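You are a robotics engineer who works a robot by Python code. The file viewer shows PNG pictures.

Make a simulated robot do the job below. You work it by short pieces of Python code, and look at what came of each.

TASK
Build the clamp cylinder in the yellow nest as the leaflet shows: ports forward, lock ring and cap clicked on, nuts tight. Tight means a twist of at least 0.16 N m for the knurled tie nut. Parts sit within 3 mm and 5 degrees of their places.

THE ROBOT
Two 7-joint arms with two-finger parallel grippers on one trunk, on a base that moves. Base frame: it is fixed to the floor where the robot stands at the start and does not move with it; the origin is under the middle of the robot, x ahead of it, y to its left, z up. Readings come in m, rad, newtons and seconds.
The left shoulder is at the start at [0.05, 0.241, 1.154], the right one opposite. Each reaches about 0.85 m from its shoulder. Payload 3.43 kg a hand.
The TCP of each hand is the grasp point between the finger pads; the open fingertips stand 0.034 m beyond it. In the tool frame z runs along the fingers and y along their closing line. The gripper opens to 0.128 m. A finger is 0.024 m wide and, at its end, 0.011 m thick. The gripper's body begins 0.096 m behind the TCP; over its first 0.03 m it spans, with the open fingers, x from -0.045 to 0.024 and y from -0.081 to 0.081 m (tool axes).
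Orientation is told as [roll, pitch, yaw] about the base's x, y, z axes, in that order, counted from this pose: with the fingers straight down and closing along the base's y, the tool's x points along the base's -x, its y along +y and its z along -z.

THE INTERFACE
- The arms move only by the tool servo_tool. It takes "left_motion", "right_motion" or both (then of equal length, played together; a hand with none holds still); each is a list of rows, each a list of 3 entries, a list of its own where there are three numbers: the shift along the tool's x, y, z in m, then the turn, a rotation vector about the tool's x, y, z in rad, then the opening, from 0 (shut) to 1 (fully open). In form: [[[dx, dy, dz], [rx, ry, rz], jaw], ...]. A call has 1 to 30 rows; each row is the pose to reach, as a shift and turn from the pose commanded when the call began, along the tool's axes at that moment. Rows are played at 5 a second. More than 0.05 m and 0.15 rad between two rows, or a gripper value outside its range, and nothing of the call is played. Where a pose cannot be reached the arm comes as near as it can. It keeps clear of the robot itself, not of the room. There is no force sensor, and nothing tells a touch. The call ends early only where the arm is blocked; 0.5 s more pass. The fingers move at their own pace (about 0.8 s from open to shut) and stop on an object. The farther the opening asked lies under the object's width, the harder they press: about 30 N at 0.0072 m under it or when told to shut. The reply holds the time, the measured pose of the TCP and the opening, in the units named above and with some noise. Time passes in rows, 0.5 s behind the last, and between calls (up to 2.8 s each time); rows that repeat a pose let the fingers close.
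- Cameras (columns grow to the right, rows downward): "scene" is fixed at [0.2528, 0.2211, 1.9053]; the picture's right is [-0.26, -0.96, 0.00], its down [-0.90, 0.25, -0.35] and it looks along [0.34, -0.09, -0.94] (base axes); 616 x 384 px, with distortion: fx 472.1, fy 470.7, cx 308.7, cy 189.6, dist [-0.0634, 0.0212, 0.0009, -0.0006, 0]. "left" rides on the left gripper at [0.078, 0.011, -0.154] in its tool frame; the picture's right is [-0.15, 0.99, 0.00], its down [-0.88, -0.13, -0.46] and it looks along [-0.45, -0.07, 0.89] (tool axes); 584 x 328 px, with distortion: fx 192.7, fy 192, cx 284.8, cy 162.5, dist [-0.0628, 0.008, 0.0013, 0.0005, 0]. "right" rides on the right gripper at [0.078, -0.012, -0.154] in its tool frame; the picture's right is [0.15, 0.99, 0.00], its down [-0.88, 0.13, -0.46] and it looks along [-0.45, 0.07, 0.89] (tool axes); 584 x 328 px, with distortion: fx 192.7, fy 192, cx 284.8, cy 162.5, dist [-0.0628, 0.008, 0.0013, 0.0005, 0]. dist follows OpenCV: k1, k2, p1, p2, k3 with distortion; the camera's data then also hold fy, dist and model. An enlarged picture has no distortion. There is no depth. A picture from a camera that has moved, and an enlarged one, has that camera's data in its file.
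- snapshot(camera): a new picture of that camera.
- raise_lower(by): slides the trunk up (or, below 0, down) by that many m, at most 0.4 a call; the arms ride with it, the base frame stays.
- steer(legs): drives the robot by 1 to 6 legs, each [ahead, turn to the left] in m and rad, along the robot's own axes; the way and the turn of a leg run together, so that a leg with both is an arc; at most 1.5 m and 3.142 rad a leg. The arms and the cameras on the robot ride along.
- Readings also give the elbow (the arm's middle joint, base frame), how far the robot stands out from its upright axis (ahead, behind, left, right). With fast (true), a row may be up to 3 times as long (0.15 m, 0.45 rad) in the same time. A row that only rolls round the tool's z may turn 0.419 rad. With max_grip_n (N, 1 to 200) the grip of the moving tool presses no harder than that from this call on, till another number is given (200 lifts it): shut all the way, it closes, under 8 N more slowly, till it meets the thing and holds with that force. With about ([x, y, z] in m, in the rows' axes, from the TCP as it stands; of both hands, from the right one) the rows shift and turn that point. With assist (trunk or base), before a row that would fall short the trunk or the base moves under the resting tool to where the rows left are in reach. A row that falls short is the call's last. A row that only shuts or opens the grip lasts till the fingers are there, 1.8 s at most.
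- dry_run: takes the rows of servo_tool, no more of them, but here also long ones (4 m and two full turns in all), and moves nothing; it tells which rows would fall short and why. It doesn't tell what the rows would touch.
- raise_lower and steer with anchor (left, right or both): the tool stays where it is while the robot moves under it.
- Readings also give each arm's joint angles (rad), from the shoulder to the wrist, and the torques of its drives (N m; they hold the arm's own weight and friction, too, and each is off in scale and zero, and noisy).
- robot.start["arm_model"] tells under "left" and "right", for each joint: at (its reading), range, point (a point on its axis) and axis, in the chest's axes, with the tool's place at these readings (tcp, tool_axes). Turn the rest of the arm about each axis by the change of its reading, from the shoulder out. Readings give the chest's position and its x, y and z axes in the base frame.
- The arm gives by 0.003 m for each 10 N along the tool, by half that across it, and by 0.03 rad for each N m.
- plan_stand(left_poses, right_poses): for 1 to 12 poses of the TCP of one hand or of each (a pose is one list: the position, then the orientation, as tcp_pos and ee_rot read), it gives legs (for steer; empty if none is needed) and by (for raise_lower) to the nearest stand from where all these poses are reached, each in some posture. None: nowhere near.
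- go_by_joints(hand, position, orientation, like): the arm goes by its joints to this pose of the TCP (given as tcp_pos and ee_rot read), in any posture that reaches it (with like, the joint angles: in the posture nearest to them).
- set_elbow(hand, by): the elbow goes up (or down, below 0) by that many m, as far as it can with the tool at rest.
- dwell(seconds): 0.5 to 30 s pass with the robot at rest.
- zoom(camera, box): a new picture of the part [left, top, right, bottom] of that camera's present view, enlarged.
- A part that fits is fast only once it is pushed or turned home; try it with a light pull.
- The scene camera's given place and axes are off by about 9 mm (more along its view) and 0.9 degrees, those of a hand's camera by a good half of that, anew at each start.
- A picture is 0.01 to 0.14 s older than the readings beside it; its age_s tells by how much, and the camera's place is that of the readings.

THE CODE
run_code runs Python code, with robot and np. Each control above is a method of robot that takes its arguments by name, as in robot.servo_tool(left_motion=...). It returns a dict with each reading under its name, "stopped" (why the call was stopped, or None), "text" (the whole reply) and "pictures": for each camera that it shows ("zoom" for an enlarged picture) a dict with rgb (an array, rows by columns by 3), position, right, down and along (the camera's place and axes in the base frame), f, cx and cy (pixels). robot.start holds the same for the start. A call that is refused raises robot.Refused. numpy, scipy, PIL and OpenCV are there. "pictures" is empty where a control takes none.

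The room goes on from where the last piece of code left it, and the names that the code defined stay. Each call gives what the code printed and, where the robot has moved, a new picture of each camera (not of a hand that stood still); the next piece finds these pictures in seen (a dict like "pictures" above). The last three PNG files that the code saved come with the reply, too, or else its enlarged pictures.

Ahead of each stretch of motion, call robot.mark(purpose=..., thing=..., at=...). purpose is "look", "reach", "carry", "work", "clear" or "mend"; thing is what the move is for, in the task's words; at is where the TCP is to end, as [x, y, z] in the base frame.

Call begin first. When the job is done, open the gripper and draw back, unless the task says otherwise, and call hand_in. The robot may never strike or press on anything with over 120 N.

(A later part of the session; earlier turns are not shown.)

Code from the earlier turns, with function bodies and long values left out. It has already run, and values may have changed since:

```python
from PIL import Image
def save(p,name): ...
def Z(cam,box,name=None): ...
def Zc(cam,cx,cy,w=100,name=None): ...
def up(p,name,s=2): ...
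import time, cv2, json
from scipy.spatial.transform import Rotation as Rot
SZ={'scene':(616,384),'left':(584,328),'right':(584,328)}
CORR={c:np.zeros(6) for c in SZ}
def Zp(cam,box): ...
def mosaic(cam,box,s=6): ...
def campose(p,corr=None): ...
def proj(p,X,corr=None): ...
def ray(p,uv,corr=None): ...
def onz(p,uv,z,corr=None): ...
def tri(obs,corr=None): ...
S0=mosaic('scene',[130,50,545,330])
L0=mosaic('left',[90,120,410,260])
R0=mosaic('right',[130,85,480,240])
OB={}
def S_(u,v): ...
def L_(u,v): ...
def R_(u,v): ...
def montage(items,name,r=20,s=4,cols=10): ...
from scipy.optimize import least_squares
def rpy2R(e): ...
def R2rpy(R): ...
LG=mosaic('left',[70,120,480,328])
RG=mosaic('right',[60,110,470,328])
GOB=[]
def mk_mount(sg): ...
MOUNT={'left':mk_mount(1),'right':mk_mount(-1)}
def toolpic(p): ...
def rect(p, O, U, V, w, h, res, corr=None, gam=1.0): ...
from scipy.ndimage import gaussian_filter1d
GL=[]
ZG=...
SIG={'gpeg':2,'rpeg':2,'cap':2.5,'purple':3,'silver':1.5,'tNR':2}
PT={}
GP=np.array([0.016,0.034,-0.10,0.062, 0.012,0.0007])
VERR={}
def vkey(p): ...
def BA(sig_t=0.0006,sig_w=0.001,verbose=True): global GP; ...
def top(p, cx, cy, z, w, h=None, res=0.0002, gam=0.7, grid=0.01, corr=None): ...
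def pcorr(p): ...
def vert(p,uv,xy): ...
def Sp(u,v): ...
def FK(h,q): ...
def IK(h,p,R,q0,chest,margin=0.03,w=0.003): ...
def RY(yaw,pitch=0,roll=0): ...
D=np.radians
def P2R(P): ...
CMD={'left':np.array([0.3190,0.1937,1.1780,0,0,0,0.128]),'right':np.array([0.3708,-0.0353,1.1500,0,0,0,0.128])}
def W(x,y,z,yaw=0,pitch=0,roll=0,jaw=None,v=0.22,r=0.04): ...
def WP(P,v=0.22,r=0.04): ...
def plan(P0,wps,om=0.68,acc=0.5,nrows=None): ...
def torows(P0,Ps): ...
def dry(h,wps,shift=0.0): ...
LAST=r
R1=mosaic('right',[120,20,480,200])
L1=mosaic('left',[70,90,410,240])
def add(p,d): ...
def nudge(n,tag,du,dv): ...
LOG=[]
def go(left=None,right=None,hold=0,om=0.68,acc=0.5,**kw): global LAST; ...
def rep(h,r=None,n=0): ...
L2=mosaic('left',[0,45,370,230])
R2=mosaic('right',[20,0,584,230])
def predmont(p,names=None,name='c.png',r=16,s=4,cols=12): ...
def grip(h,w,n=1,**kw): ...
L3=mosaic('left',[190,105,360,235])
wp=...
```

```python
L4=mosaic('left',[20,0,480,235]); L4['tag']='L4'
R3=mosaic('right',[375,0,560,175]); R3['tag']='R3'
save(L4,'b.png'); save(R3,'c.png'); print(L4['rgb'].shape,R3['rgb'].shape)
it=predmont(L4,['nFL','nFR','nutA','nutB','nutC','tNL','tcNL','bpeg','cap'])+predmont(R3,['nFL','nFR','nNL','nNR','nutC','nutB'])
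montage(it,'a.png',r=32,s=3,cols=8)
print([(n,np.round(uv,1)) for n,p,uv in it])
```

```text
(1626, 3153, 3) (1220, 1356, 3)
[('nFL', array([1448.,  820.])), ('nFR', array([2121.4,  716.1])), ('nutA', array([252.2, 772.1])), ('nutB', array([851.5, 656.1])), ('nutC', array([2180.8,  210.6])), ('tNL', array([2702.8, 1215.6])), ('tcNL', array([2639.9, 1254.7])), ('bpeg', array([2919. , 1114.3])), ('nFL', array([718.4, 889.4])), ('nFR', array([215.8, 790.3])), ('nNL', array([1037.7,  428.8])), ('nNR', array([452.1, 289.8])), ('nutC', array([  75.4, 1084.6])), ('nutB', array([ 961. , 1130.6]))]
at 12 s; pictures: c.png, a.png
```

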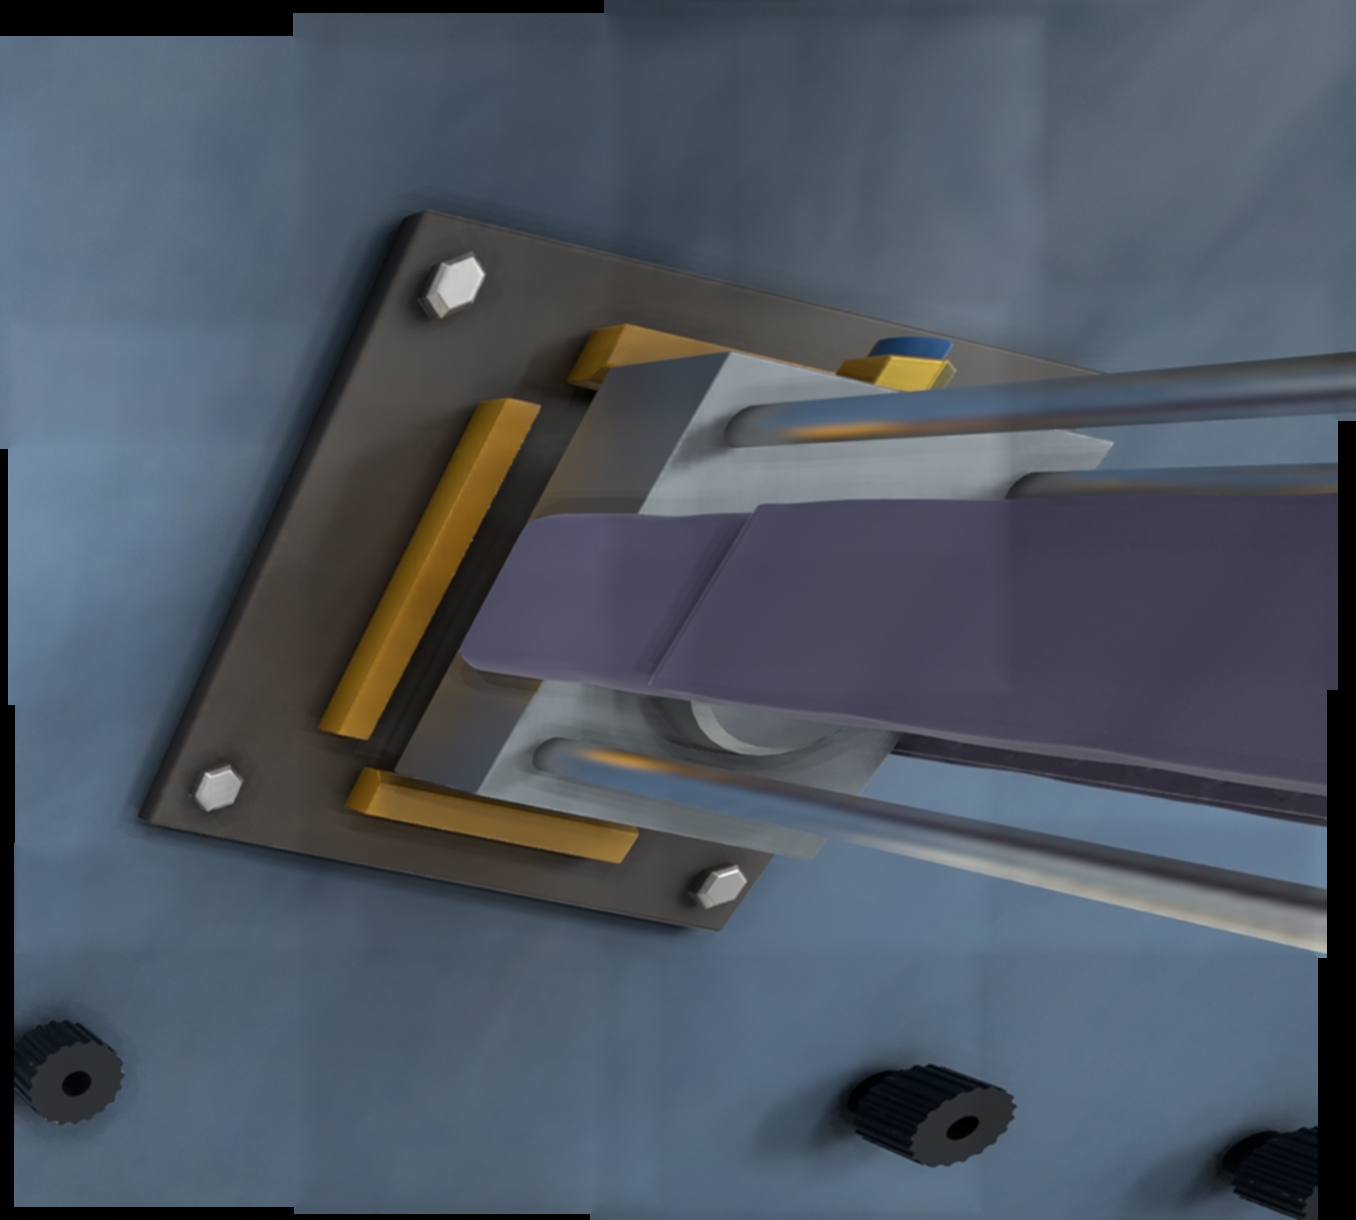

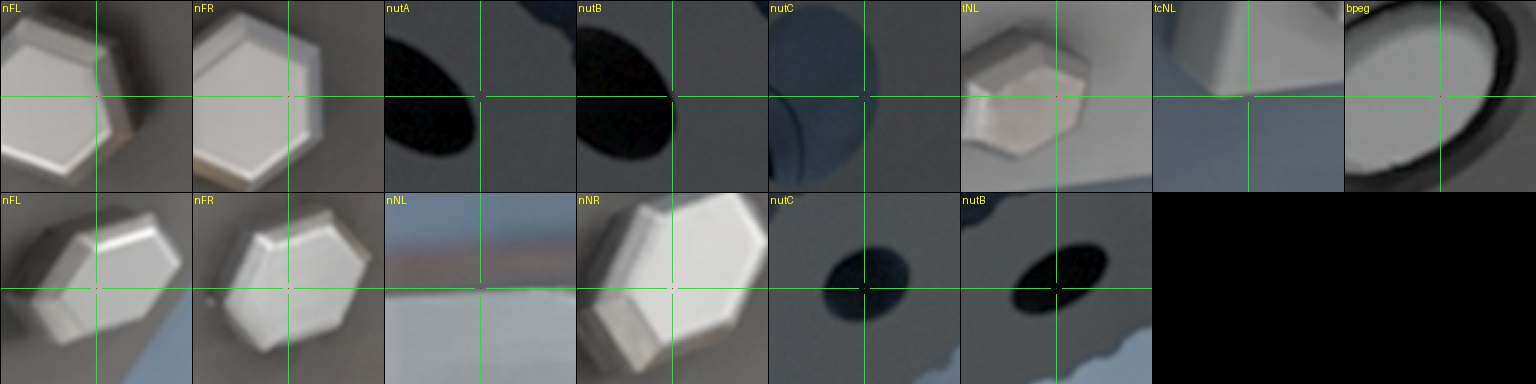

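View /workdir/runs/start0/b.png

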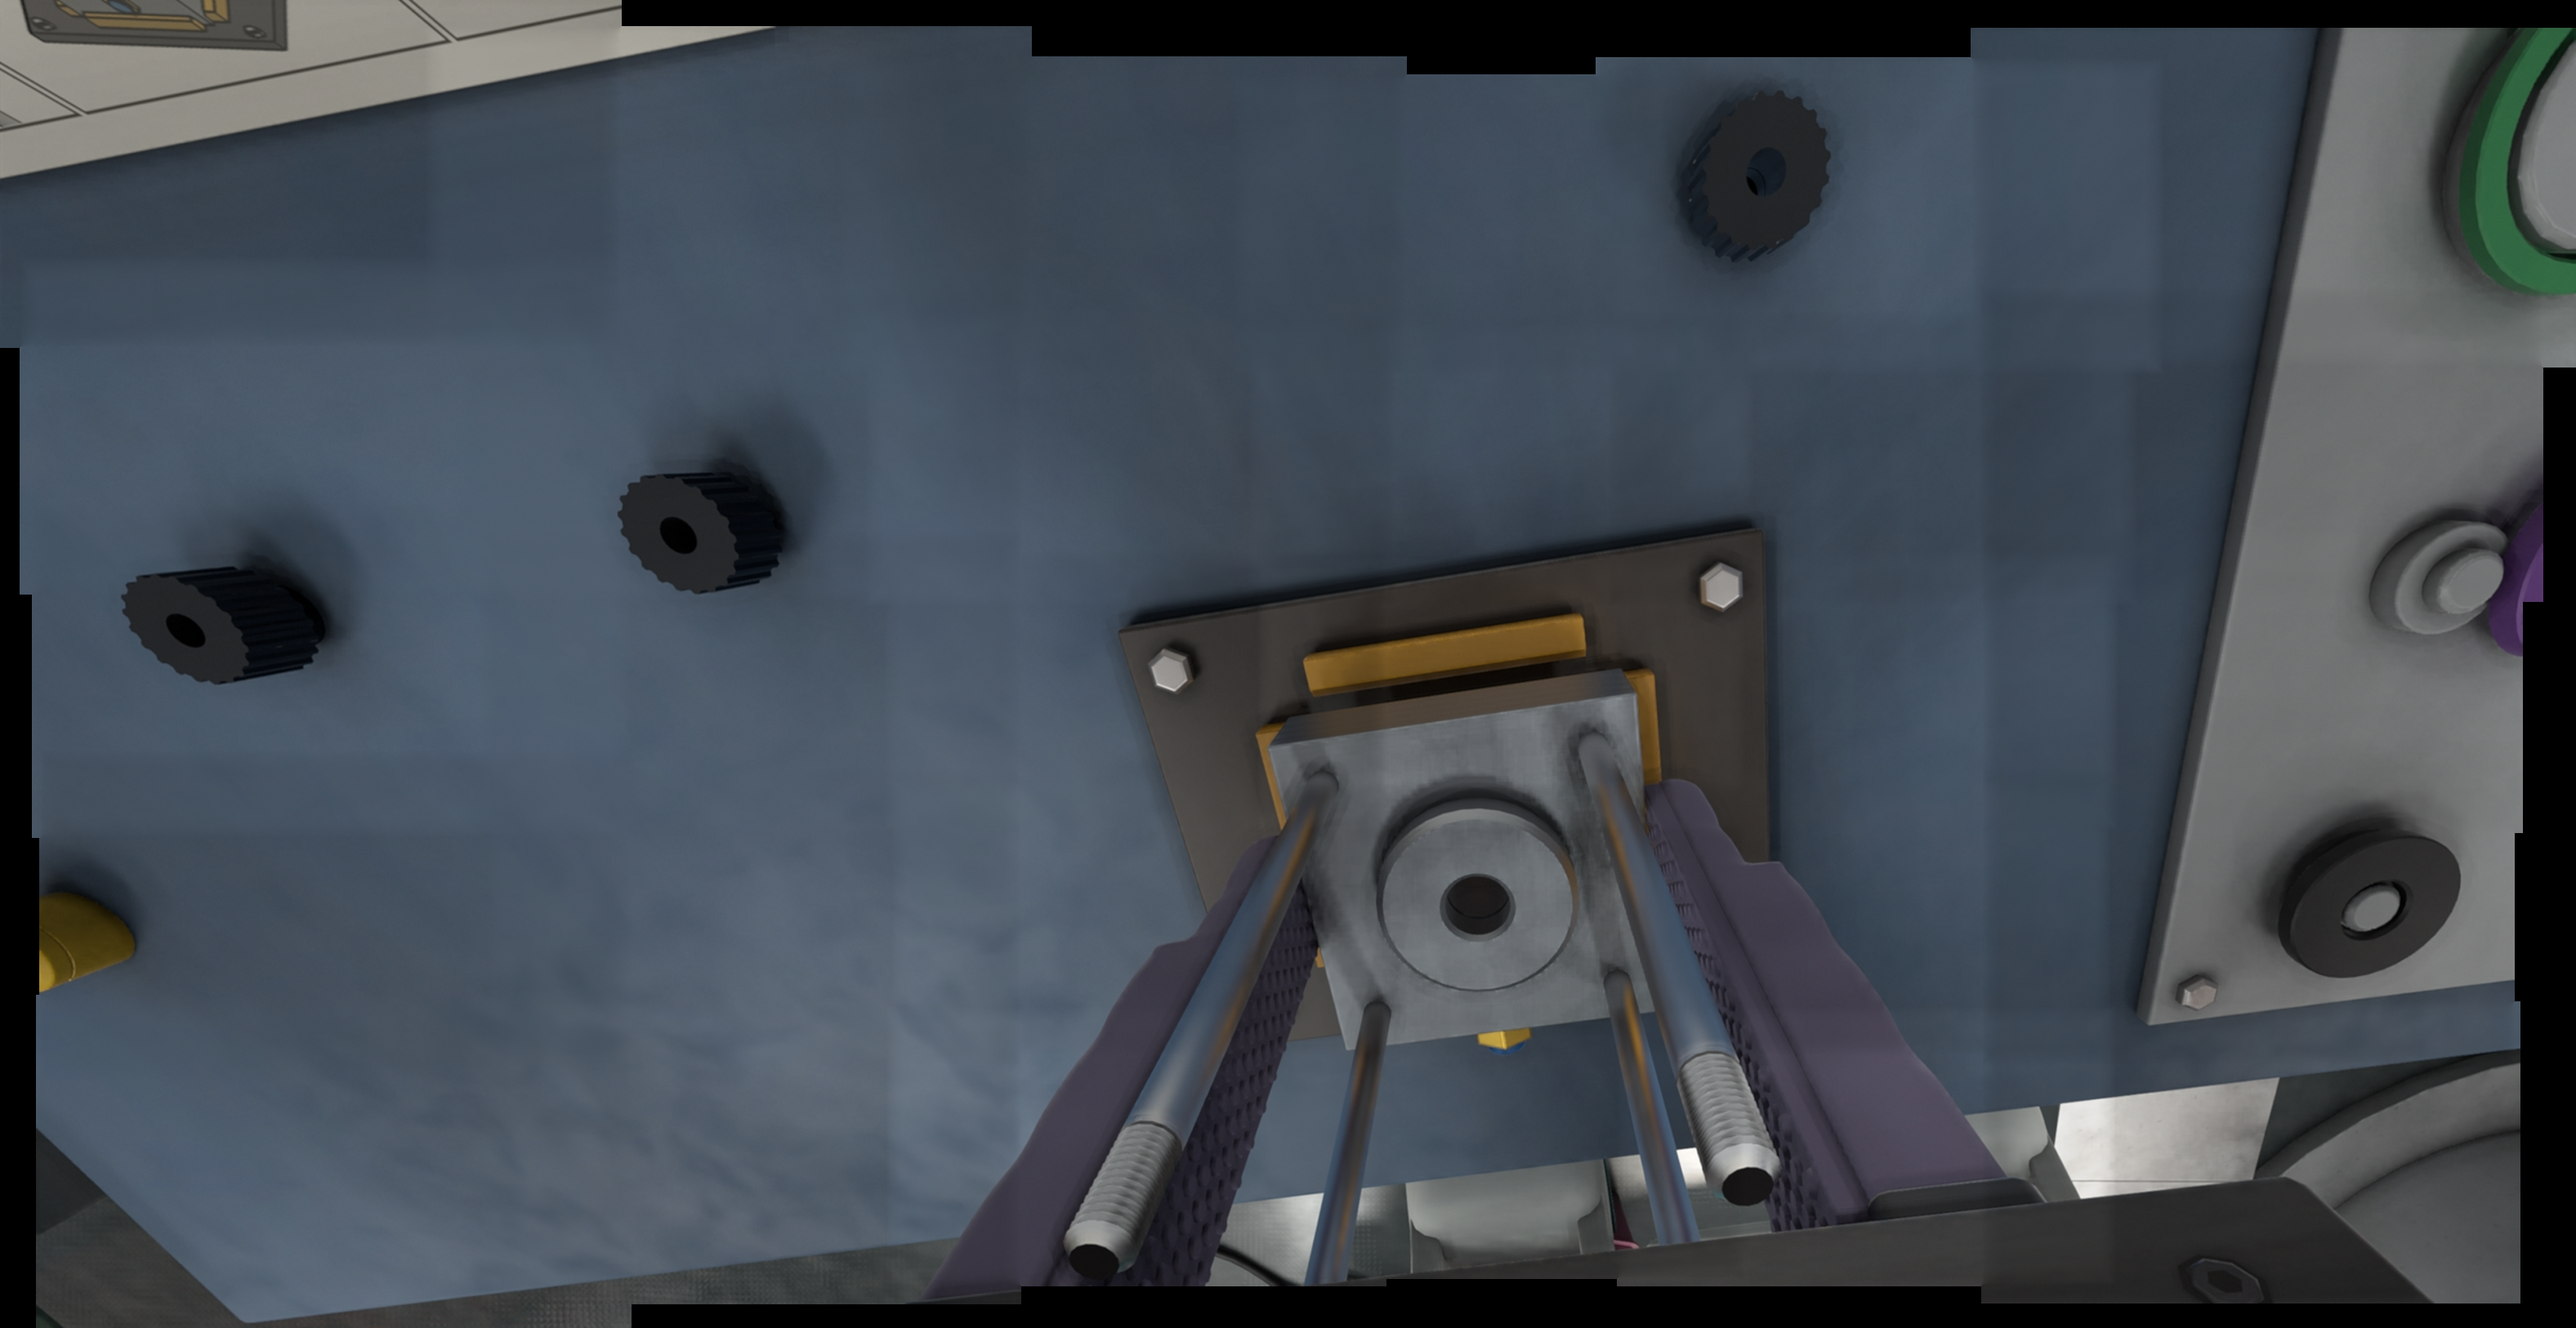

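```python
def rd(r,h): return (np.array(r[h+'_tcp_pos']),rpy2R(r[h+'_ee_rot']))
for p,r_ in((L0,robot.start),(R0,robot.start),(LG,robot.start),(RG,robot.start),(L2,LOG[0][1]),(R2,LOG[0][1]),(L3,LOG[2][1]),(L4,LOG[3][1]),(R3,LOG[3][1])): p['read']=rd(r_,p['cam'])
L1['read']=(np.array([0.462,0.1932,1.1785]),rpy2R([0,-0.001,0.001])); R1['read']=(np.array([0.5147,-0.035,1.1505]),rpy2R([0,-0.001,0]))
Z0={c:np.zeros(6) for c in SZ}
for p in(L0,L1,L2,L3,L4,R0,R1,R2,R3):
    o,R=campose(p,Z0); pt,Rt=p['read']; print(p['tag'],p['position'],Rt.T@(o-pt),1e3*Rot.from_matrix(MOUNT[p['cam']][1].T@Rt.T@R).as_rotvec())
for l in LOG: print(l[1]['t'],l[1]['right_tcp_pos'],l[1]['right_ee_rot'],l[1]['right_joint angles'],l[1]['robot x, y, heading'],l[1]['chest position'],l[1]['chest axes'][0],l[1]['chest axes'][1])
```

```text
L0 [0.2417 0.2053 1.3323] [ 0.0759  0.0116 -0.1541] [ 0.297 -0.268  1.055]
L1 [0.3856 0.2045 1.3315] [ 0.0762  0.0114 -0.1531] [1.9835 0.1063 2.7904]
L2 [0.4425 0.3589 1.1033] [ 0.0795  0.0112 -0.1535] [-4.4682 -0.6018  1.1904]
L3 [0.4407 0.3594 1.0405] [ 0.0781  0.0133 -0.1532] [-0.3147  0.4631  1.0174]
L4 [0.594  0.0775 1.0635] [ 0.0803  0.0091 -0.1552] [-0.878  -2.5948  2.4483]
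R0 [ 0.2923 -0.0479  1.3038] [ 0.0787 -0.0132 -0.1537] [-0.2786 -0.2317  1.3632]
R1 [ 0.4374 -0.0472  1.3032] [ 0.0771 -0.0122 -0.1528] [ 1.3959 -1.6401  0.3868]
R2 [ 0.5326 -0.143   1.1044] [ 0.0783 -0.0115 -0.1544] [-1.3568 -0.5895 -0.7924]
R3 [ 0.5328 -0.1427  1.1046] [ 0.0783 -0.0113 -0.1544] [-1.2927 -0.8219 -0.96  ]
4.0 [0.6112, -0.1318, 0.9501] [-0.003, -0.002, 0.002] [1.723, 0.572, -1.665, 1.703, -1.45, 1.543, -2.019] [0.1439, 0.0005, -0.002] [0.1437, 0.0006, 1.1532] [1.0, 0.0, 0.0] [0.0, 1.0, 0.0]
5.9 [0.6112, -0.1319, 0.9503] [-0.003, -0.002, 0.002] [1.721, 0.572, -1.667, 1.705, -1.452, 1.541, -2.018] [0.1439, 0.0005, -0.002] [0.1433, -0.0001, 1.1553] [1.0, 0.0, 0.0] [0.0, 1.0, 0.0]
6.5 [0.6112, -0.1319, 0.9503] [-0.003, -0.002, 0.002] [1.721, 0.572, -1.667, 1.705, -1.452, 1.541, -2.018] [0.1439, 0.0005, -0.002] [0.1433, -0.0001, 1.1553] [1.0, 0.0, 0.0] [0.0, 1.0, 0.0]
11.6 [0.6114, -0.1317, 0.9503] [-0.003, -0.002, 0.002] [1.723, 0.572, -1.665, 1.703, -1.45, 1.543, -2.019] [0.1439, 0.0005, -0.002] [0.1443, 0.0002, 1.1535] [1.0, 0.0, -0.0002] [0.0, 1.0, -0.0002]
at 12 s; pictures: none, as the robot has not moved
```

```python
for p,P in((L0,[0.3190,0.1937,1.1780]),(R0,[0.3708,-0.0353,1.1500]),(L1,[0.4627,0.1935,1.1780]),(R1,[0.5148,-0.0352,1.1500])): p['cmd']=np.array(P+[0,0,0,0.128])
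for p,i in((L2,0),(R2,0),(L3,2),(L4,3),(R3,3)): p['cmd']=LOG[i][0][p['cam']].copy()
NOM={c:np.zeros(6) for c in('left','right')}   # reported-place bias against MOUNT
def toolpose(p,cc=None,C=None):
    c=p['cam']; o,R=campose(p,cc or pcorr(p)); m,Rm=campose(toolpic(p),C or CORR); Rt=R@Rm.T; return o-Rt@m,Rt
def BA(sig_t=0.0009,sig_w=0.0013,verbose=True,show=None):
    global GP
    names=list(OB); cams=['scene','left','right']
    vp={vkey(p):p for n in names for p,_ in OB[n] if p['cam']!='scene'}; views=sorted(vp)
    x0=np.concatenate([np.concatenate([CORR[c] for c in cams]),GP]+[PT[n] for n in names]+[VERR.get(v,np.zeros(6)) for v in views]+[NOM['left'],NOM['right']])
    o1=18+len(GP); o2=o1+3*len(names)
    byp={}
    for i,n in enumerate(names):
        for p,uv in OB[n]: byp.setdefault(id(p),[p,[],[],[],[]]); e=byp[id(p)]; e[1].append(i); e[2].append(uv); e[3].append(SIG.get(n,1.0)); e[4].append(n)
    def f(x,lab=False):
        C={c:x[6*i:6*i+6] for i,c in enumerate(cams)}; g=x[18:o1]; P=x[o1:o2].reshape(-1,3); V=dict(zip(views,x[o2:-12].reshape(-1,6))); N=dict(zip(cams[1:],x[-12:].reshape(2,6)))
        r=[];L=[]
        r.append(C['scene']/np.array([.006,.006,.012,.01,.01,.01]))
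        for c in cams[1:]: r.append(C[c]/np.array([.0035,.0035,.006,.006,.006,.006])); r.append(N[c]/np.array([.0004]*3+[.0007]*3))
        for v in views:
            p=vp[v]; r.append((V[v]-N[v[0]])/np.array([sig_t]*3+[sig_w]*3))
            pt,Rt=toolpose(p,{v[0]:C[v[0]]+V[v]},C)
            r.append((pt-p['read'][0])/sig_t); r.append(Rot.from_matrix(Rt@p['read'][1].T).as_rotvec()/sig_w)
            r.append((pt-p['cmd'][:3])/0.0009)
        for p,ii,uv,sg,nn in byp.values():
            cc=C if p['cam']=='scene' else {p['cam']:C[p['cam']]+V[vkey(p)]}
            e=(proj(p,P[ii],cc)-np.array(uv)); r.append((e/np.array(sg)[:,None]).ravel())
            if lab: L+= [(n,p.get('tag',''),np.round(ee,1)) for n,ee in zip(nn,e)]
        for G in ZG.values():
            z=np.array([P[names.index(n),2] for n in G if n in names]); r.append((z-z.mean())/0.0001)
        for p,n,s,uv,op in GOB:
            X={'s1':[g[0],s*g[1],g[2]],'s2':[g[0],s*g[3],g[2]],'tp':[g[4],s*(op/2+g[5]),0.034],'tm':[-g[4],s*(op/2+g[5]),0.034]}[n]
            e=proj(toolpic(p),np.array(X),C)-uv; r.append(e/1.5)
        for p,sx,sy,uv,op in GL:
            a,b=proj(toolpic(p),np.array([[sx*g[4],sy*(op/2+g[5]),0.034],[sx*g[4],sy*(op/2+g[5]),-0.07]]),C); d=(b-a)/np.linalg.norm(b-a)
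            e=d[0]*(uv-a)[1]-d[1]*(uv-a)[0]; r.append([e/0.7])
        r.append([(g[5]-0.0006)/0.0007,(g[4]-0.012)/0.0004])
        return L if lab else np.concatenate(r)
    s=least_squares(f,x0,x_scale=0.001,loss='soft_l1',f_scale=2.0)
    x=s.x
    for i,c in enumerate(cams): CORR[c]=x[6*i:6*i+6].copy()
    GP=x[18:o1].copy()
    for n,P in zip(names,x[o1:o2].reshape(-1,3)): PT[n]=P.copy()
    for v,e in zip(views,x[o2:-12].reshape(-1,6)): VERR[v]=e.copy()
    NOM['left'],NOM['right']=x[-12:].reshape(2,6).copy()
    sd=np.sqrt(np.diag(np.linalg.pinv(s.jac.T@s.jac)))
    if verbose:
        print('cost',s.cost,len(s.fun))
        for i,c in enumerate(cams): print(c,CORR[c],'sd',sd[6*i:6*i+6])
        print('GP',GP,NOM)
        for i,n in enumerate(names):
            if show is None or n in show: print(n,PT[n],sd[o1+3*i:o1+3*i+3])
        print([l for l in f(x,True) if np.abs(l[2]).max()>2])
        for v in views:
            p=vp[v]; pt,Rt=toolpose(p); print(p['tag'],'true-cmd mm',np.round(1e3*(pt-p['cmd'][:3]),1),'mrad',np.round(1e3*Rot.from_matrix(Rt@P2R(p['cmd']).T).as_rotvec(),1),'true-read',np.round(1e3*(pt-p['read'][0]),1))
k4=3153/2576
add(L4,dict(nFL=(1434,820.5),nFR=(2105.5,717.5),nutA=np.array((185.5,630.3))*k4,nutB=np.array((678.3,535.3))*k4,nutC=np.array((1766.5,172.3))*k4,tNL=(2691,1213.5),tcNL=(2631,1254.3),bpeg=(2905,1111.5)))
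add(R3,dict(nFL=(717.5,888),nFR=(217,788.5),nNR=(451,287),nutC=(76,1083.3),nutB=(962.2,1127.3)))
add(L3,dict(nutA=(348,671)))
BA(show=['nFL','nFR','nNL','nNR','nutA','tcNL','rFR','bNR','gpeg','ptop'])
montage([(n,p,uv) for n in OB for p,uv in OB[n] if p is L4],'a.png',r=32,s=3,cols=8)
```

```text
cost 83.75679679944652 565
scene [-0.0031  0.0008  0.0008  0.0047  0.0058 -0.0138] sd [0.0021 0.0018 0.0012 0.0017 0.0019 0.0008]
left [ 0.0027 -0.0026  0.0041  0.0052  0.0051  0.0033] sd [0.0001 0.0001 0.0007 0.0006 0.0006 0.0006]
right [ 0.0035  0.0001  0.0008 -0.0028  0.0019 -0.0097] sd [0.0001 0.0001 0.0007 0.0007 0.0005 0.0005]
GP [ 0.0233  0.0295 -0.1059  0.0538  0.0118  0.0012] {'left': array([ 0.0001, -0.    , -0.    ,  0.0003,  0.0002, -0.0007]), 'right': array([ 0.0003,  0.0001, -0.    ,  0.0002,  0.0006,  0.0003])}
nFL [0.5607 0.1483 0.8479] [0.0003 0.0003 0.0007]
nFR [0.558  0.0281 0.8479] [0.0003 0.0003 0.0007]
nNR [0.4678 0.0299 0.8479] [0.0003 0.0003 0.0007]
nNL [0.4705 0.1503 0.8479] [0.0003 0.0003 0.0007]
nutA [0.6034 0.3363 0.8592] [0.0004 0.0003 0.0007]
rFR [0.5516 0.3521 0.9804] [0.0004 0.0003 0.0007]
gpeg [ 0.6091 -0.1285  0.8566] [0.0008 0.0005 0.002 ]
ptop [ 0.6657 -0.3197  0.9993] [0.001  0.0013 0.0011]
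tcNL [ 0.4254 -0.0793  0.846 ] [0.0004 0.0003 0.0008]
bNR [0.4959 0.3269 0.862 ] [0.0004 0.0003 0.0008]
[('tNR', 'S0', array([ 1. , -2.3])), ('ptop', 'S0', array([-1.,  3.])), ('ptop', 'L1', array([-1.8,  5.9])), ('nFL', 'R2', array([-2.6,  0.1]))]
L0 true-cmd mm [0.2 0.1 0.2] mrad [-1.1  0.   0.3] true-read [ 1.4  0.3 -0.1]
L1 true-cmd mm [ 0.1 -0.3 -0.1] mrad [-0.5  0.4  0.9] true-read [ 0.8  0.  -0.6]
L3 true-cmd mm [-1.  -0.2 -0.6] mrad [ 0.3  3.2 -3.8] true-read [-0.3  0.6 -0.5]
L2 true-cmd mm [-0.8  0.1 -0.9] mrad [0.8 0.7 0.9] true-read [-1.3 -0.2 -0.4]
L4 true-cmd mm [ 0.6 -0.1  0.8] mrad [-6.3 -1.6  0.8] true-read [1.1 1.1 0.7]
R0 true-cmd mm [ 0.1 -0.1  0.3] mrad [ 0.8 -1.  -0.4] true-read [-0.3 -0.7  0.1]
R1 true-cmd mm [ 0.1 -0.1  0. ] mrad [ 0.3  0.1 -0.3] true-read [ 0.2 -0.3 -0.5]
R2 true-cmd mm [ 0.6 -1.   0.2] mrad [-2.2 -2.5  1.4] true-read [-0.   0.8  0.1]
R3 true-cmd mm [ 0.7 -0.9  0.6] mrad [-2.9 -2.6  1.5] true-read [-0.1  0.8  0.3]
at 12 s; pictures: a.png
```

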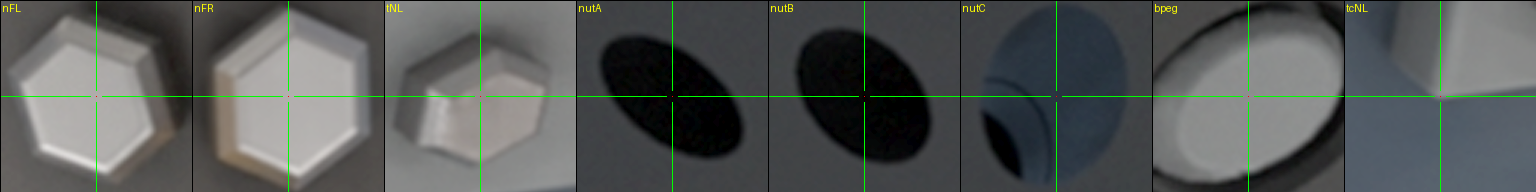

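```python
from scipy.ndimage import map_coordinates
def seg(a,b,n=12,t0=0.08,t1=0.92):
    a=np.array(a,float); b=np.array(b,float); t=np.linspace(t0,t1,n)[:,None]; return a+(b-a)*t, np.tile((b-a)/np.linalg.norm(b-a),(n,1))
def circ(c,r,nrm=(0,0,1),a0=0,a1=360,n=36):
    nrm=np.array(nrm,float); nrm/=np.linalg.norm(nrm); u=np.array([1.,0,0])-nrm*nrm[0]
    if np.linalg.norm(u)<0.2: u=np.array([0,1.,0])-nrm*nrm[1]
    u/=np.linalg.norm(u); v=np.cross(nrm,u); t=D(np.linspace(a0,a1,n,endpoint=False)+(a1-a0)/n/2)[:,None]
    return np.array(c)+r*(np.cos(t)*u+np.sin(t)*v), -np.sin(t)*u+np.cos(t)*v
def getc(p): return p.get('corr') or pcorr(p)
def find_edges(p,X,T,w,sg=1.2,score=None):
    c=getc(p); uv=proj(p,X,c); t=proj(p,X+1e-4*T,c)-uv; t/=np.linalg.norm(t,axis=1)[:,None]; nn=np.stack([-t[:,1],t[:,0]],1)
    s=np.arange(-w-4,w+4.01,0.5); prof=0
    for a in(-2,-1,0,1,2):
        P=uv[:,None,:]+a*t[:,None,:]+s[None,:,None]*nn[:,None,:]
        prof=prof+cv2.remap(p['rgb'],P[...,0].astype(np.float32),P[...,1].astype(np.float32),cv2.INTER_LINEAR).astype(float)/5
    prof=255*(prof/255.)**0.6
    if score is not None: prof=score(prof)[...,None]
    g=np.linalg.norm(gaussian_filter1d(prof,sg*2,axis=1,order=1),axis=2)*2
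    gw=g*np.exp(-0.5*(s/(1.2*w))**2); gw[:,:8]=0; gw[:,-8:]=0
    i=gw.argmax(1); i=np.clip(i,1,len(s)-2); j=np.arange(len(i)); a,b,c_=g[j,i-1],g[j,i],g[j,i+1]
    off=s[i]+0.5*np.clip(0.5*(a-c_)/np.minimum(a-2*b+c_,-1e-6),-1,1)
    ok=(b>=a)&(b>=c_)&(b>1.0)
    return uv+off[:,None]*nn,nn,b,ok
def efit(model,x0,sig,ws=(12,6,3,3),quiet=False):
    x0=np.array(x0,float); x=x0.copy(); sig=np.array(sig,float)
    for w in ws:
        E=[find_edges(m[0],*m[1],w,score=(m[2] if len(m)>2 else None)) for m in model(x)]
        def f(z):
            r=[((proj(m[0],m[1][0],getc(m[0]))-e[0])*e[1]).sum(1)*e[3]*np.minimum(1,e[2]/4) for m,e in zip(model(z),E)]
            return np.concatenate(r)
        def ff(z):
            r=f(z); sc=max(0.7,w/5); r=np.sign(r)*sc*np.sqrt(np.log1p((r/sc)**2))
            return np.concatenate([r/1.5,(z-x0)/sig])
        s=least_squares(ff,x,x_scale=sig); x=s.x
    r=f(x); sd=np.sqrt(np.diag(np.linalg.pinv(s.jac.T@s.jac)))
    if not quiet: print('fit',x,'\n  sd',sd,'med res px %.2f'%np.median(np.abs(r[r!=0])),'used %d/%d'%((np.abs(r[r!=0])<1.5).sum(),len(r)))
    return x
def show(ms,name,s=1.0,pad=40,gam=0.7,maxw=900):
    ps=[]
    for m in ms:
        if not any(m[0] is q for q in ps): ps.append(m[0])
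    out=[]
    for p in ps:
        UV=np.vstack([proj(p,m[1][0],getc(m[0])) for m in ms if m[0] is p]); a=UV.min(0)-pad; b=UV.max(0)+pad
        sc=min(s,maxw/max(b-a)); A=np.array([[sc,0,-sc*a[0]],[0,sc,-sc*a[1]]]); im=cv2.warpAffine(p['rgb'],A,(int(sc*(b-a)[0]),int(sc*(b-a)[1])),flags=cv2.INTER_CUBIC)
        im=np.ascontiguousarray((255*(im/255.)**gam).astype(np.uint8))
        for u in (UV-a)*sc: cv2.circle(im,(int(u[0]*16),int(u[1]*16)),18,(255,0,255),-1,cv2.LINE_AA,4)
        out.append(im)
    H=max(o.shape[0] for o in out); Image.fromarray(np.hstack([np.pad(o,((0,H-o.shape[0]),(0,6),(0,0))) for o in out])).save(name)
def frame(x): 
    R=Rot.from_euler('xyz',[x[4],x[5],x[3]]).as_matrix(); return lambda *v: np.array(x[:3])+R@np.array(v)
def m_block(x):
    F=frame(x); a=x[6]; h=x[7]
    return [(L4,seg(F(a,a,0),F(a,-a,0))),(L4,seg(F(a,a,-h),F(a,-a,-h))),(L4,seg(F(a,a,0),F(-a,a,0),6,0.03,0.25)),(L4,seg(F(a,a,0),F(-a,a,0),6,0.7,0.95)),(L4,seg(F(a,-a,0),F(-a,-a,0),6,0.03,0.3)),(L4,seg(F(-a,a,0),F(-a,-a,0),8,0.15,0.8)),
            (R3,seg(F(-a,-a,0),F(a,-a,0),6,0.03,0.28)),(R3,seg(F(-a,-a,0),F(a,-a,0),6,0.72,0.95)),(R3,seg(F(-a,-a,-h),F(a,-a,-h),6,0.03,0.28)),(R3,seg(F(-a,-a,-h),F(a,-a,-h),6,0.72,0.95)),(R3,seg(F(a,-a,0),F(a,a,0))),(R3,seg(F(-a,-a,0),F(-a,a,0),6,0.03,0.35)),(R3,seg(F(a,a,0),F(-a,a,0),5,0.03,0.25))]
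xb=efit(m_block,[0.5150,0.0885,0.8835,D(-1.28),0,0,0.0348,0.02],[.003,.003,.003,.02,.02,.02,.001,.002])
def m_nest(x):
    F=frame(list(x[:4])+[0,0]); b=x[4]; l=x[5]; h=x[6]; a=x[7]; M=[]
    for p in(L2,R2,R1,L1,S0):
        o=campose(p,getc(p))[0]-x[:3]
        for u in((1,0),(-1,0),(0,1),(0,-1)):
            v=(-u[1],u[0]); G=lambda d,t,z:F(u[0]*d+v[0]*t,u[1]*d+v[1]*t,z); od=o[0]*u[0]+o[1]*u[1]
            M.append((p,seg(G(b,-l,h),G(b,l,h),8)))
            if od>b+0.01: M.append((p,seg(G(b,-l,0),G(b,l,0),8)))
            if od<a-0.01: M.append((p,seg(G(a,-l,0),G(a,l,0),8)))
            for sg in(-1,1): M.append((p,seg(G(b-0.005,sg*l,h),G(b,sg*l,h),3,0.2,0.8)))
    return M
xn=efit(m_nest,[0.5143,0.0891,0.8455,D(-1.28),0.0435,0.0305,0.006,0.0355],[.002,.002,.002,.02,.002,.002,.002,.002],ws=(6,4,3,2))
show(m_block(xb),'a.png'); show([m for m in m_nest(xn) if m[0] in(L2,) or m[0] is R2] if 0 else [m for m in m_nest(xn) if m[0] is L2 or m[0] is R2],'b.png')
```

```text
fit [ 0.5137  0.0881  0.8838 -0.022  -0.0069  0.0027  0.035   0.0217] 
  sd [0.0001 0.0001 0.0001 0.0018 0.0041 0.0029 0.0001 0.0002] med res px 0.13 used 82/97
fit [ 0.5141  0.0891  0.8463 -0.0225  0.0441  0.0301  0.0067  0.0356] 
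  sd [0.     0.     0.0001 0.0009 0.     0.     0.0001 0.0001] med res px 0.19 used 299/440
at 12 s; pictures: a.png, b.png
```

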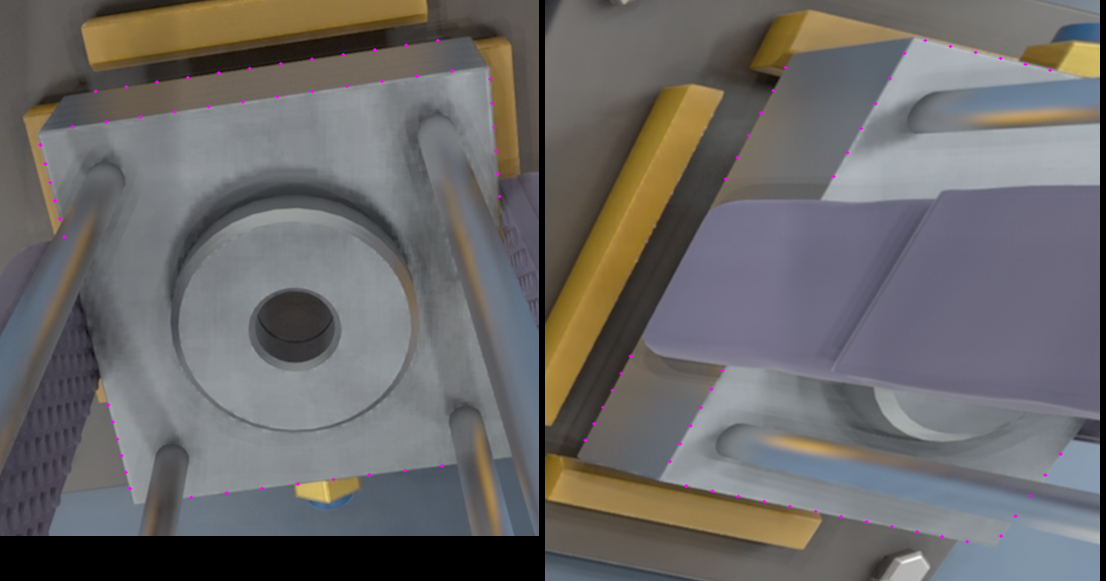

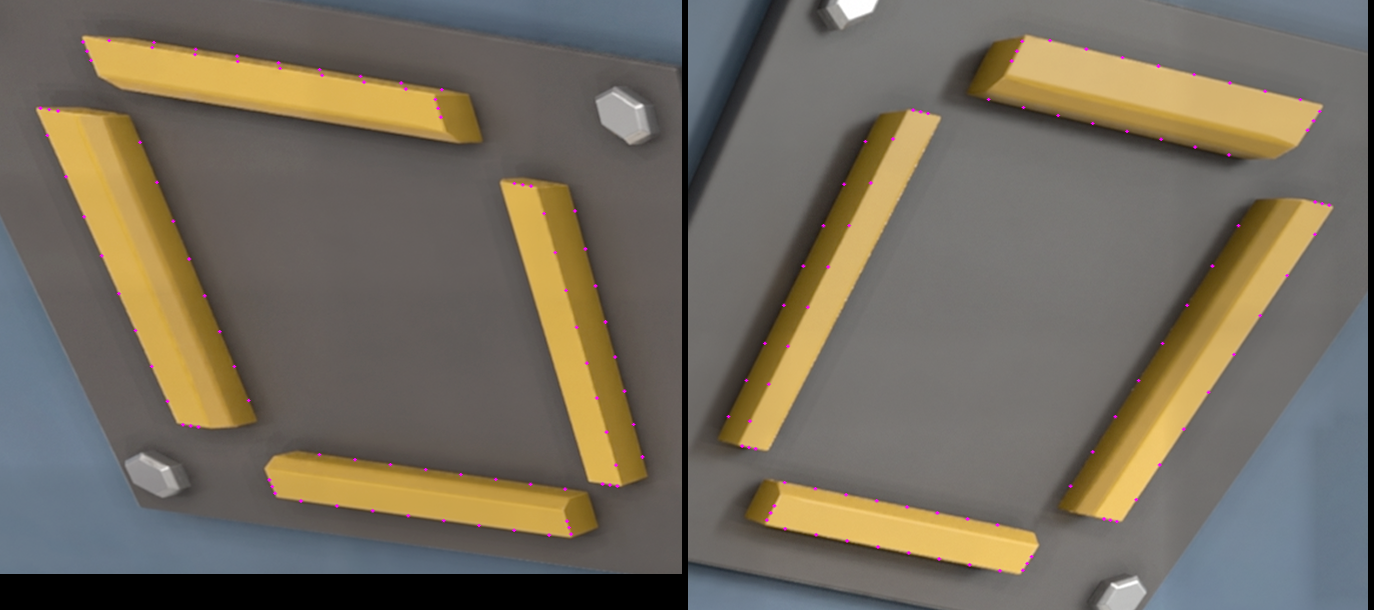

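```python
r=go(left=[W(0.5152,0.0894,0.902,178.72,v=0.05,r=0.003),W(0.5152,0.0894,0.8918,178.72,v=0.03)])
def view(cam,box,tag,s=6):
    p=mosaic(cam,box,s); p['tag']=tag
    if cam!='scene': p['read']=rd(LAST,cam); p['cmd']=CMD[cam].copy()
    return p
R4=view('right',[380,10,540,150],'R4'); L5=view('left',[200,75,360,200],'L5')
def resect(p,model,ws=(14,6,3,2),sig=(.0012,.0012,.0012,.002,.002,.002),x0=None,quiet=False):
    base=CORR[p['cam']].copy()
    if x0 is None:
        # start from the mean of reported place, reading and command
        pt,Rt=toolpose(p,{p['cam']:base},CORR); pm=(pt+p['read'][0]+p['cmd'][:3])/3; Rm=Rot.from_matrix(np.array([Rt,p['read'][1]])).mean().as_matrix()
        m,Rc=campose(toolpic(p)); o0,R0_=campose(p,Z0); x0=np.concatenate([R0_.T@(pm+Rm@m-o0),Rot.from_matrix(R0_.T@Rm@Rc).as_rotvec()])-base
    def mod(x):
        p['corr']={p['cam']:base+x}; return model(p)
    x=efit(mod,x0,sig,ws,quiet=True) if model else x0
    p['corr']={p['cam']:base+x}; VERR[vkey(p)]=x
    pt,Rt=toolpose(p,p['corr']); p['tool']=(pt,Rt)
    if not quiet: print(p['tag'],'true-cmd mm',np.round(1e3*(pt-p['cmd'][:3]),2),'mrad',np.round(1e3*Rot.from_matrix(Rt@P2R(p['cmd']).T).as_rotvec(),1),'true-read',np.round(1e3*(pt-p['read'][0]),1))
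    return pt,Rt
def rails(p,which='NFLR'):
    x=xn; F=frame(list(x[:4])+[0,0]); b,l,h,a=x[4:8]; M=[]; o=campose(p,CORR)[0]-x[:3]
    for nm,u in zip('FNLR',((1,0),(-1,0),(0,1),(0,-1))):
        if nm not in which: continue
        v=(-u[1],u[0]); G=lambda d,t,z:F(u[0]*d+v[0]*t,u[1]*d+v[1]*t,z); od=o[0]*u[0]+o[1]*u[1]
        M.append((p,seg(G(b,-l,h),G(b,l,h),12)))
        if od>b+0.01: M.append((p,seg(G(b,-l,0),G(b,l,0),12)))
        for sg in(-1,1): M.append((p,seg(G(b-0.005,sg*l,h),G(b,sg*l,h),4,0.2,0.8)))
    return M
resect(R4,lambda p:rails(p,'FRN')); resect(L5,lambda p:rails(p,'FLR'))
R3_,L4_=R3,L4
def m_block2(x):
    return [((R4 if m[0] is R3 else L5),m[1]) for m in m_block(x) ]
xb2=efit(lambda x:[m for i,m in enumerate(m_block2(x)) if i not in(1,8,9)],[0.5141,0.0891,0.868,D(-1.28),0,0,0.035,0.0217],[.003,.003,.003,.02,.02,.02,.0001,.0001])
show(m_block2(xb2)+rails(R4,'FRN')+rails(L5,'FLR'),'a.png')
```

```text
t=12.5 rows=3 left cmd [0.5152 0.0894 0.8918] [178.7   0.    0. ] err mm [ 1.2 -0.3  0.4] mrad [-1. -3. -0.] open 0.0698 
   q [1.744, 0.522, -1.84, 2.03, -1.518, 1.34, 1.459] tau [12.66, -1.21, 6.39, -1.01, 0.26, 0.06, -0.02] chest [0.1442, 0.0001, 1.1535]
R4 true-cmd mm [ 0.75 -0.6   0.16] mrad [-3.  -2.9  1.8] true-read [ 0.1  1.2 -0.1]
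L5 true-cmd mm [ 0.23 -0.04  0.97] mrad [-0.8 -3.3 -1.3] true-read [-1.   0.3  0.6]
fit [ 0.5138  0.0893  0.8679 -0.0248 -0.0015 -0.0023  0.035   0.0217] 
  sd [0.0001 0.0001 0.0001 0.002  0.0042 0.0035 0.0001 0.0001] med res px 0.16 used 61/73
at 12 s; pictures: scene, left, a.png
```

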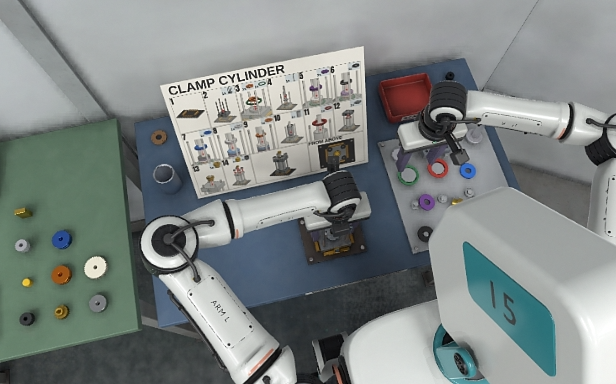

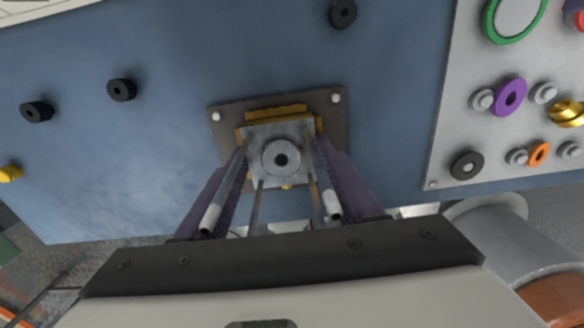

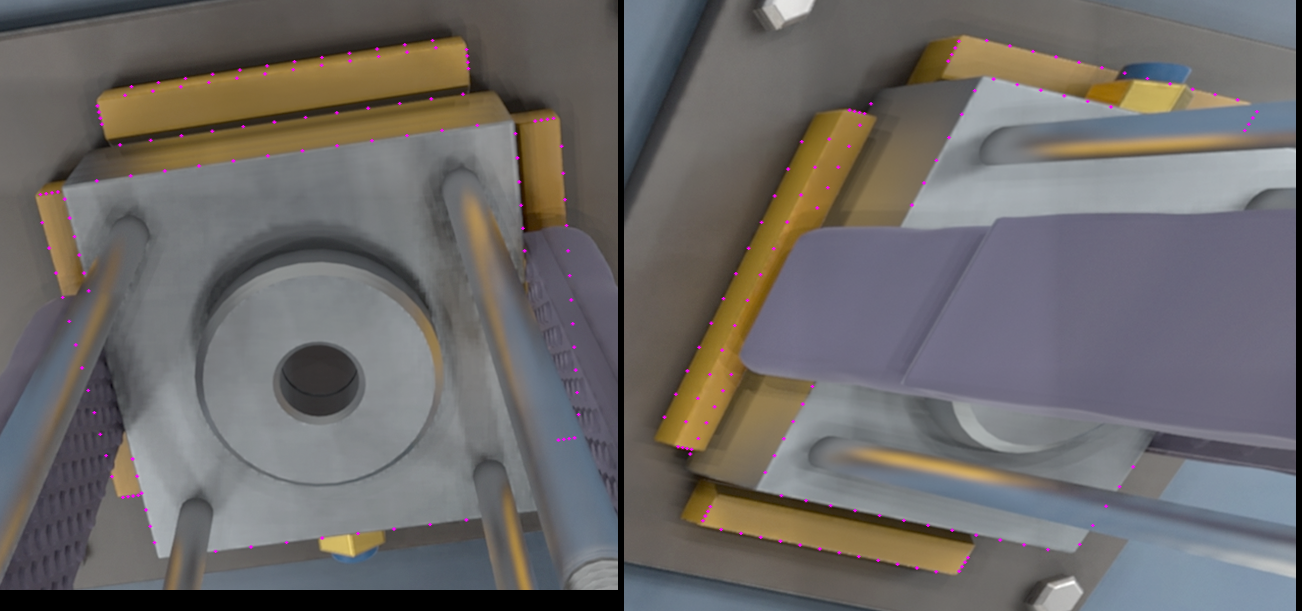

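```python
def nrm_(a,b): return Rot.from_euler('xy',[a,b]).apply([0,0,1.])
def ringedges(p,c,n,R,r,t,keep=None):
    # top outer, top inner, and the visible parts of the bottom edges
    o=campose(p,getc(p))[0]; c=np.array(c); M=[]
    M.append((p,circ(c,R,n,n=48)))
    if r: M.append((p,circ(c,r,n,n=24)))
    if t:
        d=o-c; d0=d-n*(d@n); tan=np.linalg.norm(d0)/(d@n)
        if tan*t>0.0009:
            u=np.array([1.,0,0])-n*n[0]; u/=np.linalg.norm(u); v=np.cross(n,u); az=np.degrees(np.arctan2(d0@v,d0@u))
            az=keep if keep is not None else az
            M.append((p,circ(c-n*t,R,n,az-50,az+50,n=16)))
    return M
def azim(p,c):
    d=campose(p,getc(p))[0]-np.array(c); return np.degrees(np.arctan2(d[1],d[0]))
RING={}
def fitring(name,ps,c,R,r,t,tilt=None,ws=(8,5,3,2)):
    def mod(x):
        n=nrm_(x[6],x[7]); M=[]
        for p in ps:
            az=azim(p,c); o=campose(p,getc(p))[0]-np.array(c); vis=np.hypot(o[0],o[1])/o[2]*t>0.0012
            M.append((p,circ(x[:3],x[3],n,n=48))); M.append((p,circ(x[:3],x[4],n,n=24)))
            if vis and tilt is None: M.append((p,circ(x[:3]-n*x[5],x[3],n,az-50,az+50,n=16)))
        return M
    st=1e-5 if tilt is None else 0.1
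    x=efit(mod,list(c)+[R,r,t]+list(tilt or (0,0)),[.002,.002,.003,.001,.001,.002,st,st],ws); RING[name]=x
    return mod(x)
print('green'); M1=fitring('green',[R2,R1,S0,R0],[0.6092,-0.1287,0.8575],0.0252,0.0205,0.004)
print('orange1'); M2=fitring('orange1',[R2,R1,L1,L0],[0.5015,-0.2675,0.851],0.016,0.0075,0.005)
print('red'); M3=fitring('red',[R2,L1,S0,R0],[0.6075,-0.2045,0.862],0.025,0.017,0.004)
show(M1,'a.png',s=2,pad=20,maxw=420); show(M2,'b.png',s=2,pad=20,maxw=420); show(M3,'c.png',s=2,pad=20,maxw=420)
```

```text
green
fit [ 0.6092 -0.1284  0.857   0.0254  0.0188  0.0001 -0.      0.    ] 
  sd [0.0001 0.0001 0.0003 0.0001 0.0001 0.0003 0.     0.    ] med res px 0.16 used 248/352
orange1
fit [ 0.5023 -0.2688  0.8507  0.0159  0.0073  0.0039  0.     -0.    ] 
  sd [0.0001 0.0001 0.0002 0.0001 0.0001 0.0002 0.     0.    ] med res px 0.15 used 220/352
red
fit [ 0.6075 -0.2034  0.861   0.0249  0.0169  0.0002  0.     -0.    ] 
  sd [0.0001 0.0001 0.0002 0.0001 0.0001 0.0003 0.     0.    ] med res px 0.19 used 235/352
at 12 s; pictures: a.png, b.png, c.png
```

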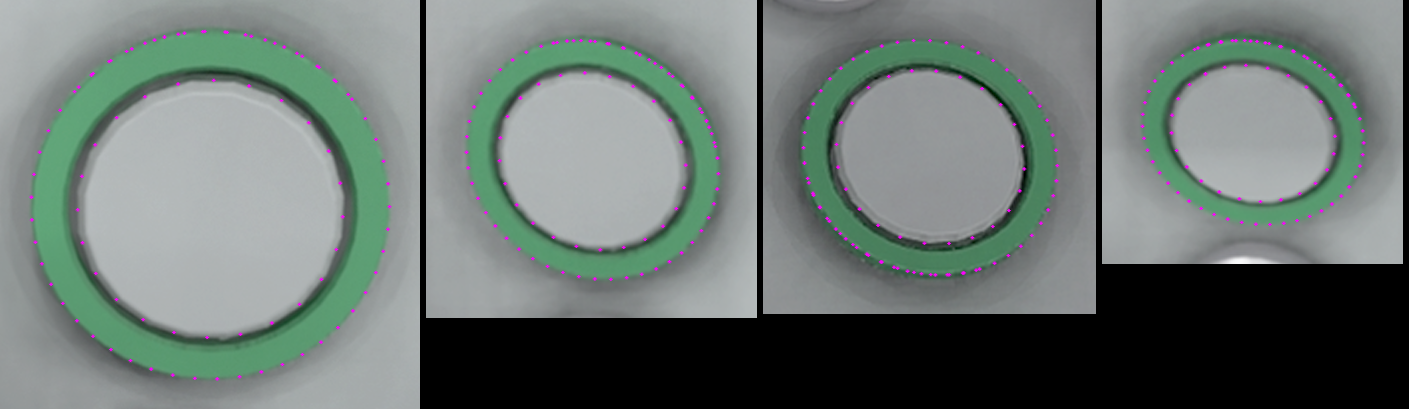

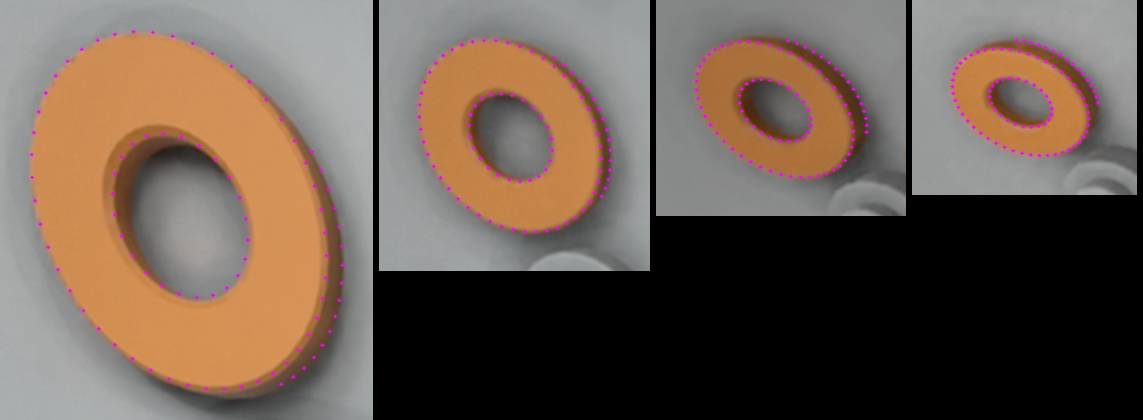

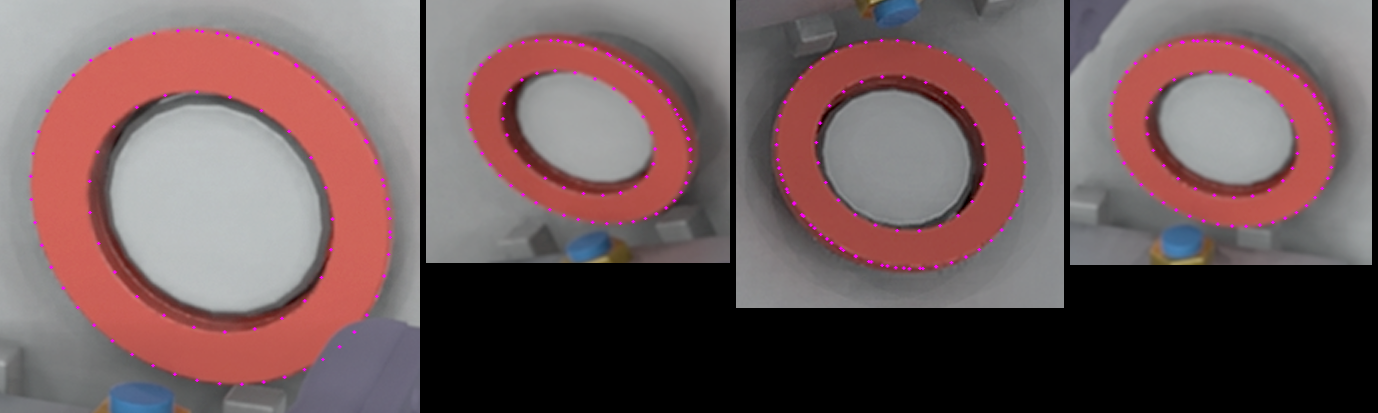

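```python
L5b=view('left',[420,0,584,200],'L5b'); L5b['corr']=L5['corr']
Image.fromarray((255*(L5b['rgb']/255.)**0.7).astype(np.uint8)).save('a.png'); print(L5b['rgb'].shape)
```

```text
(1392, 1215, 3)
at 12 s; pictures: a.png
```

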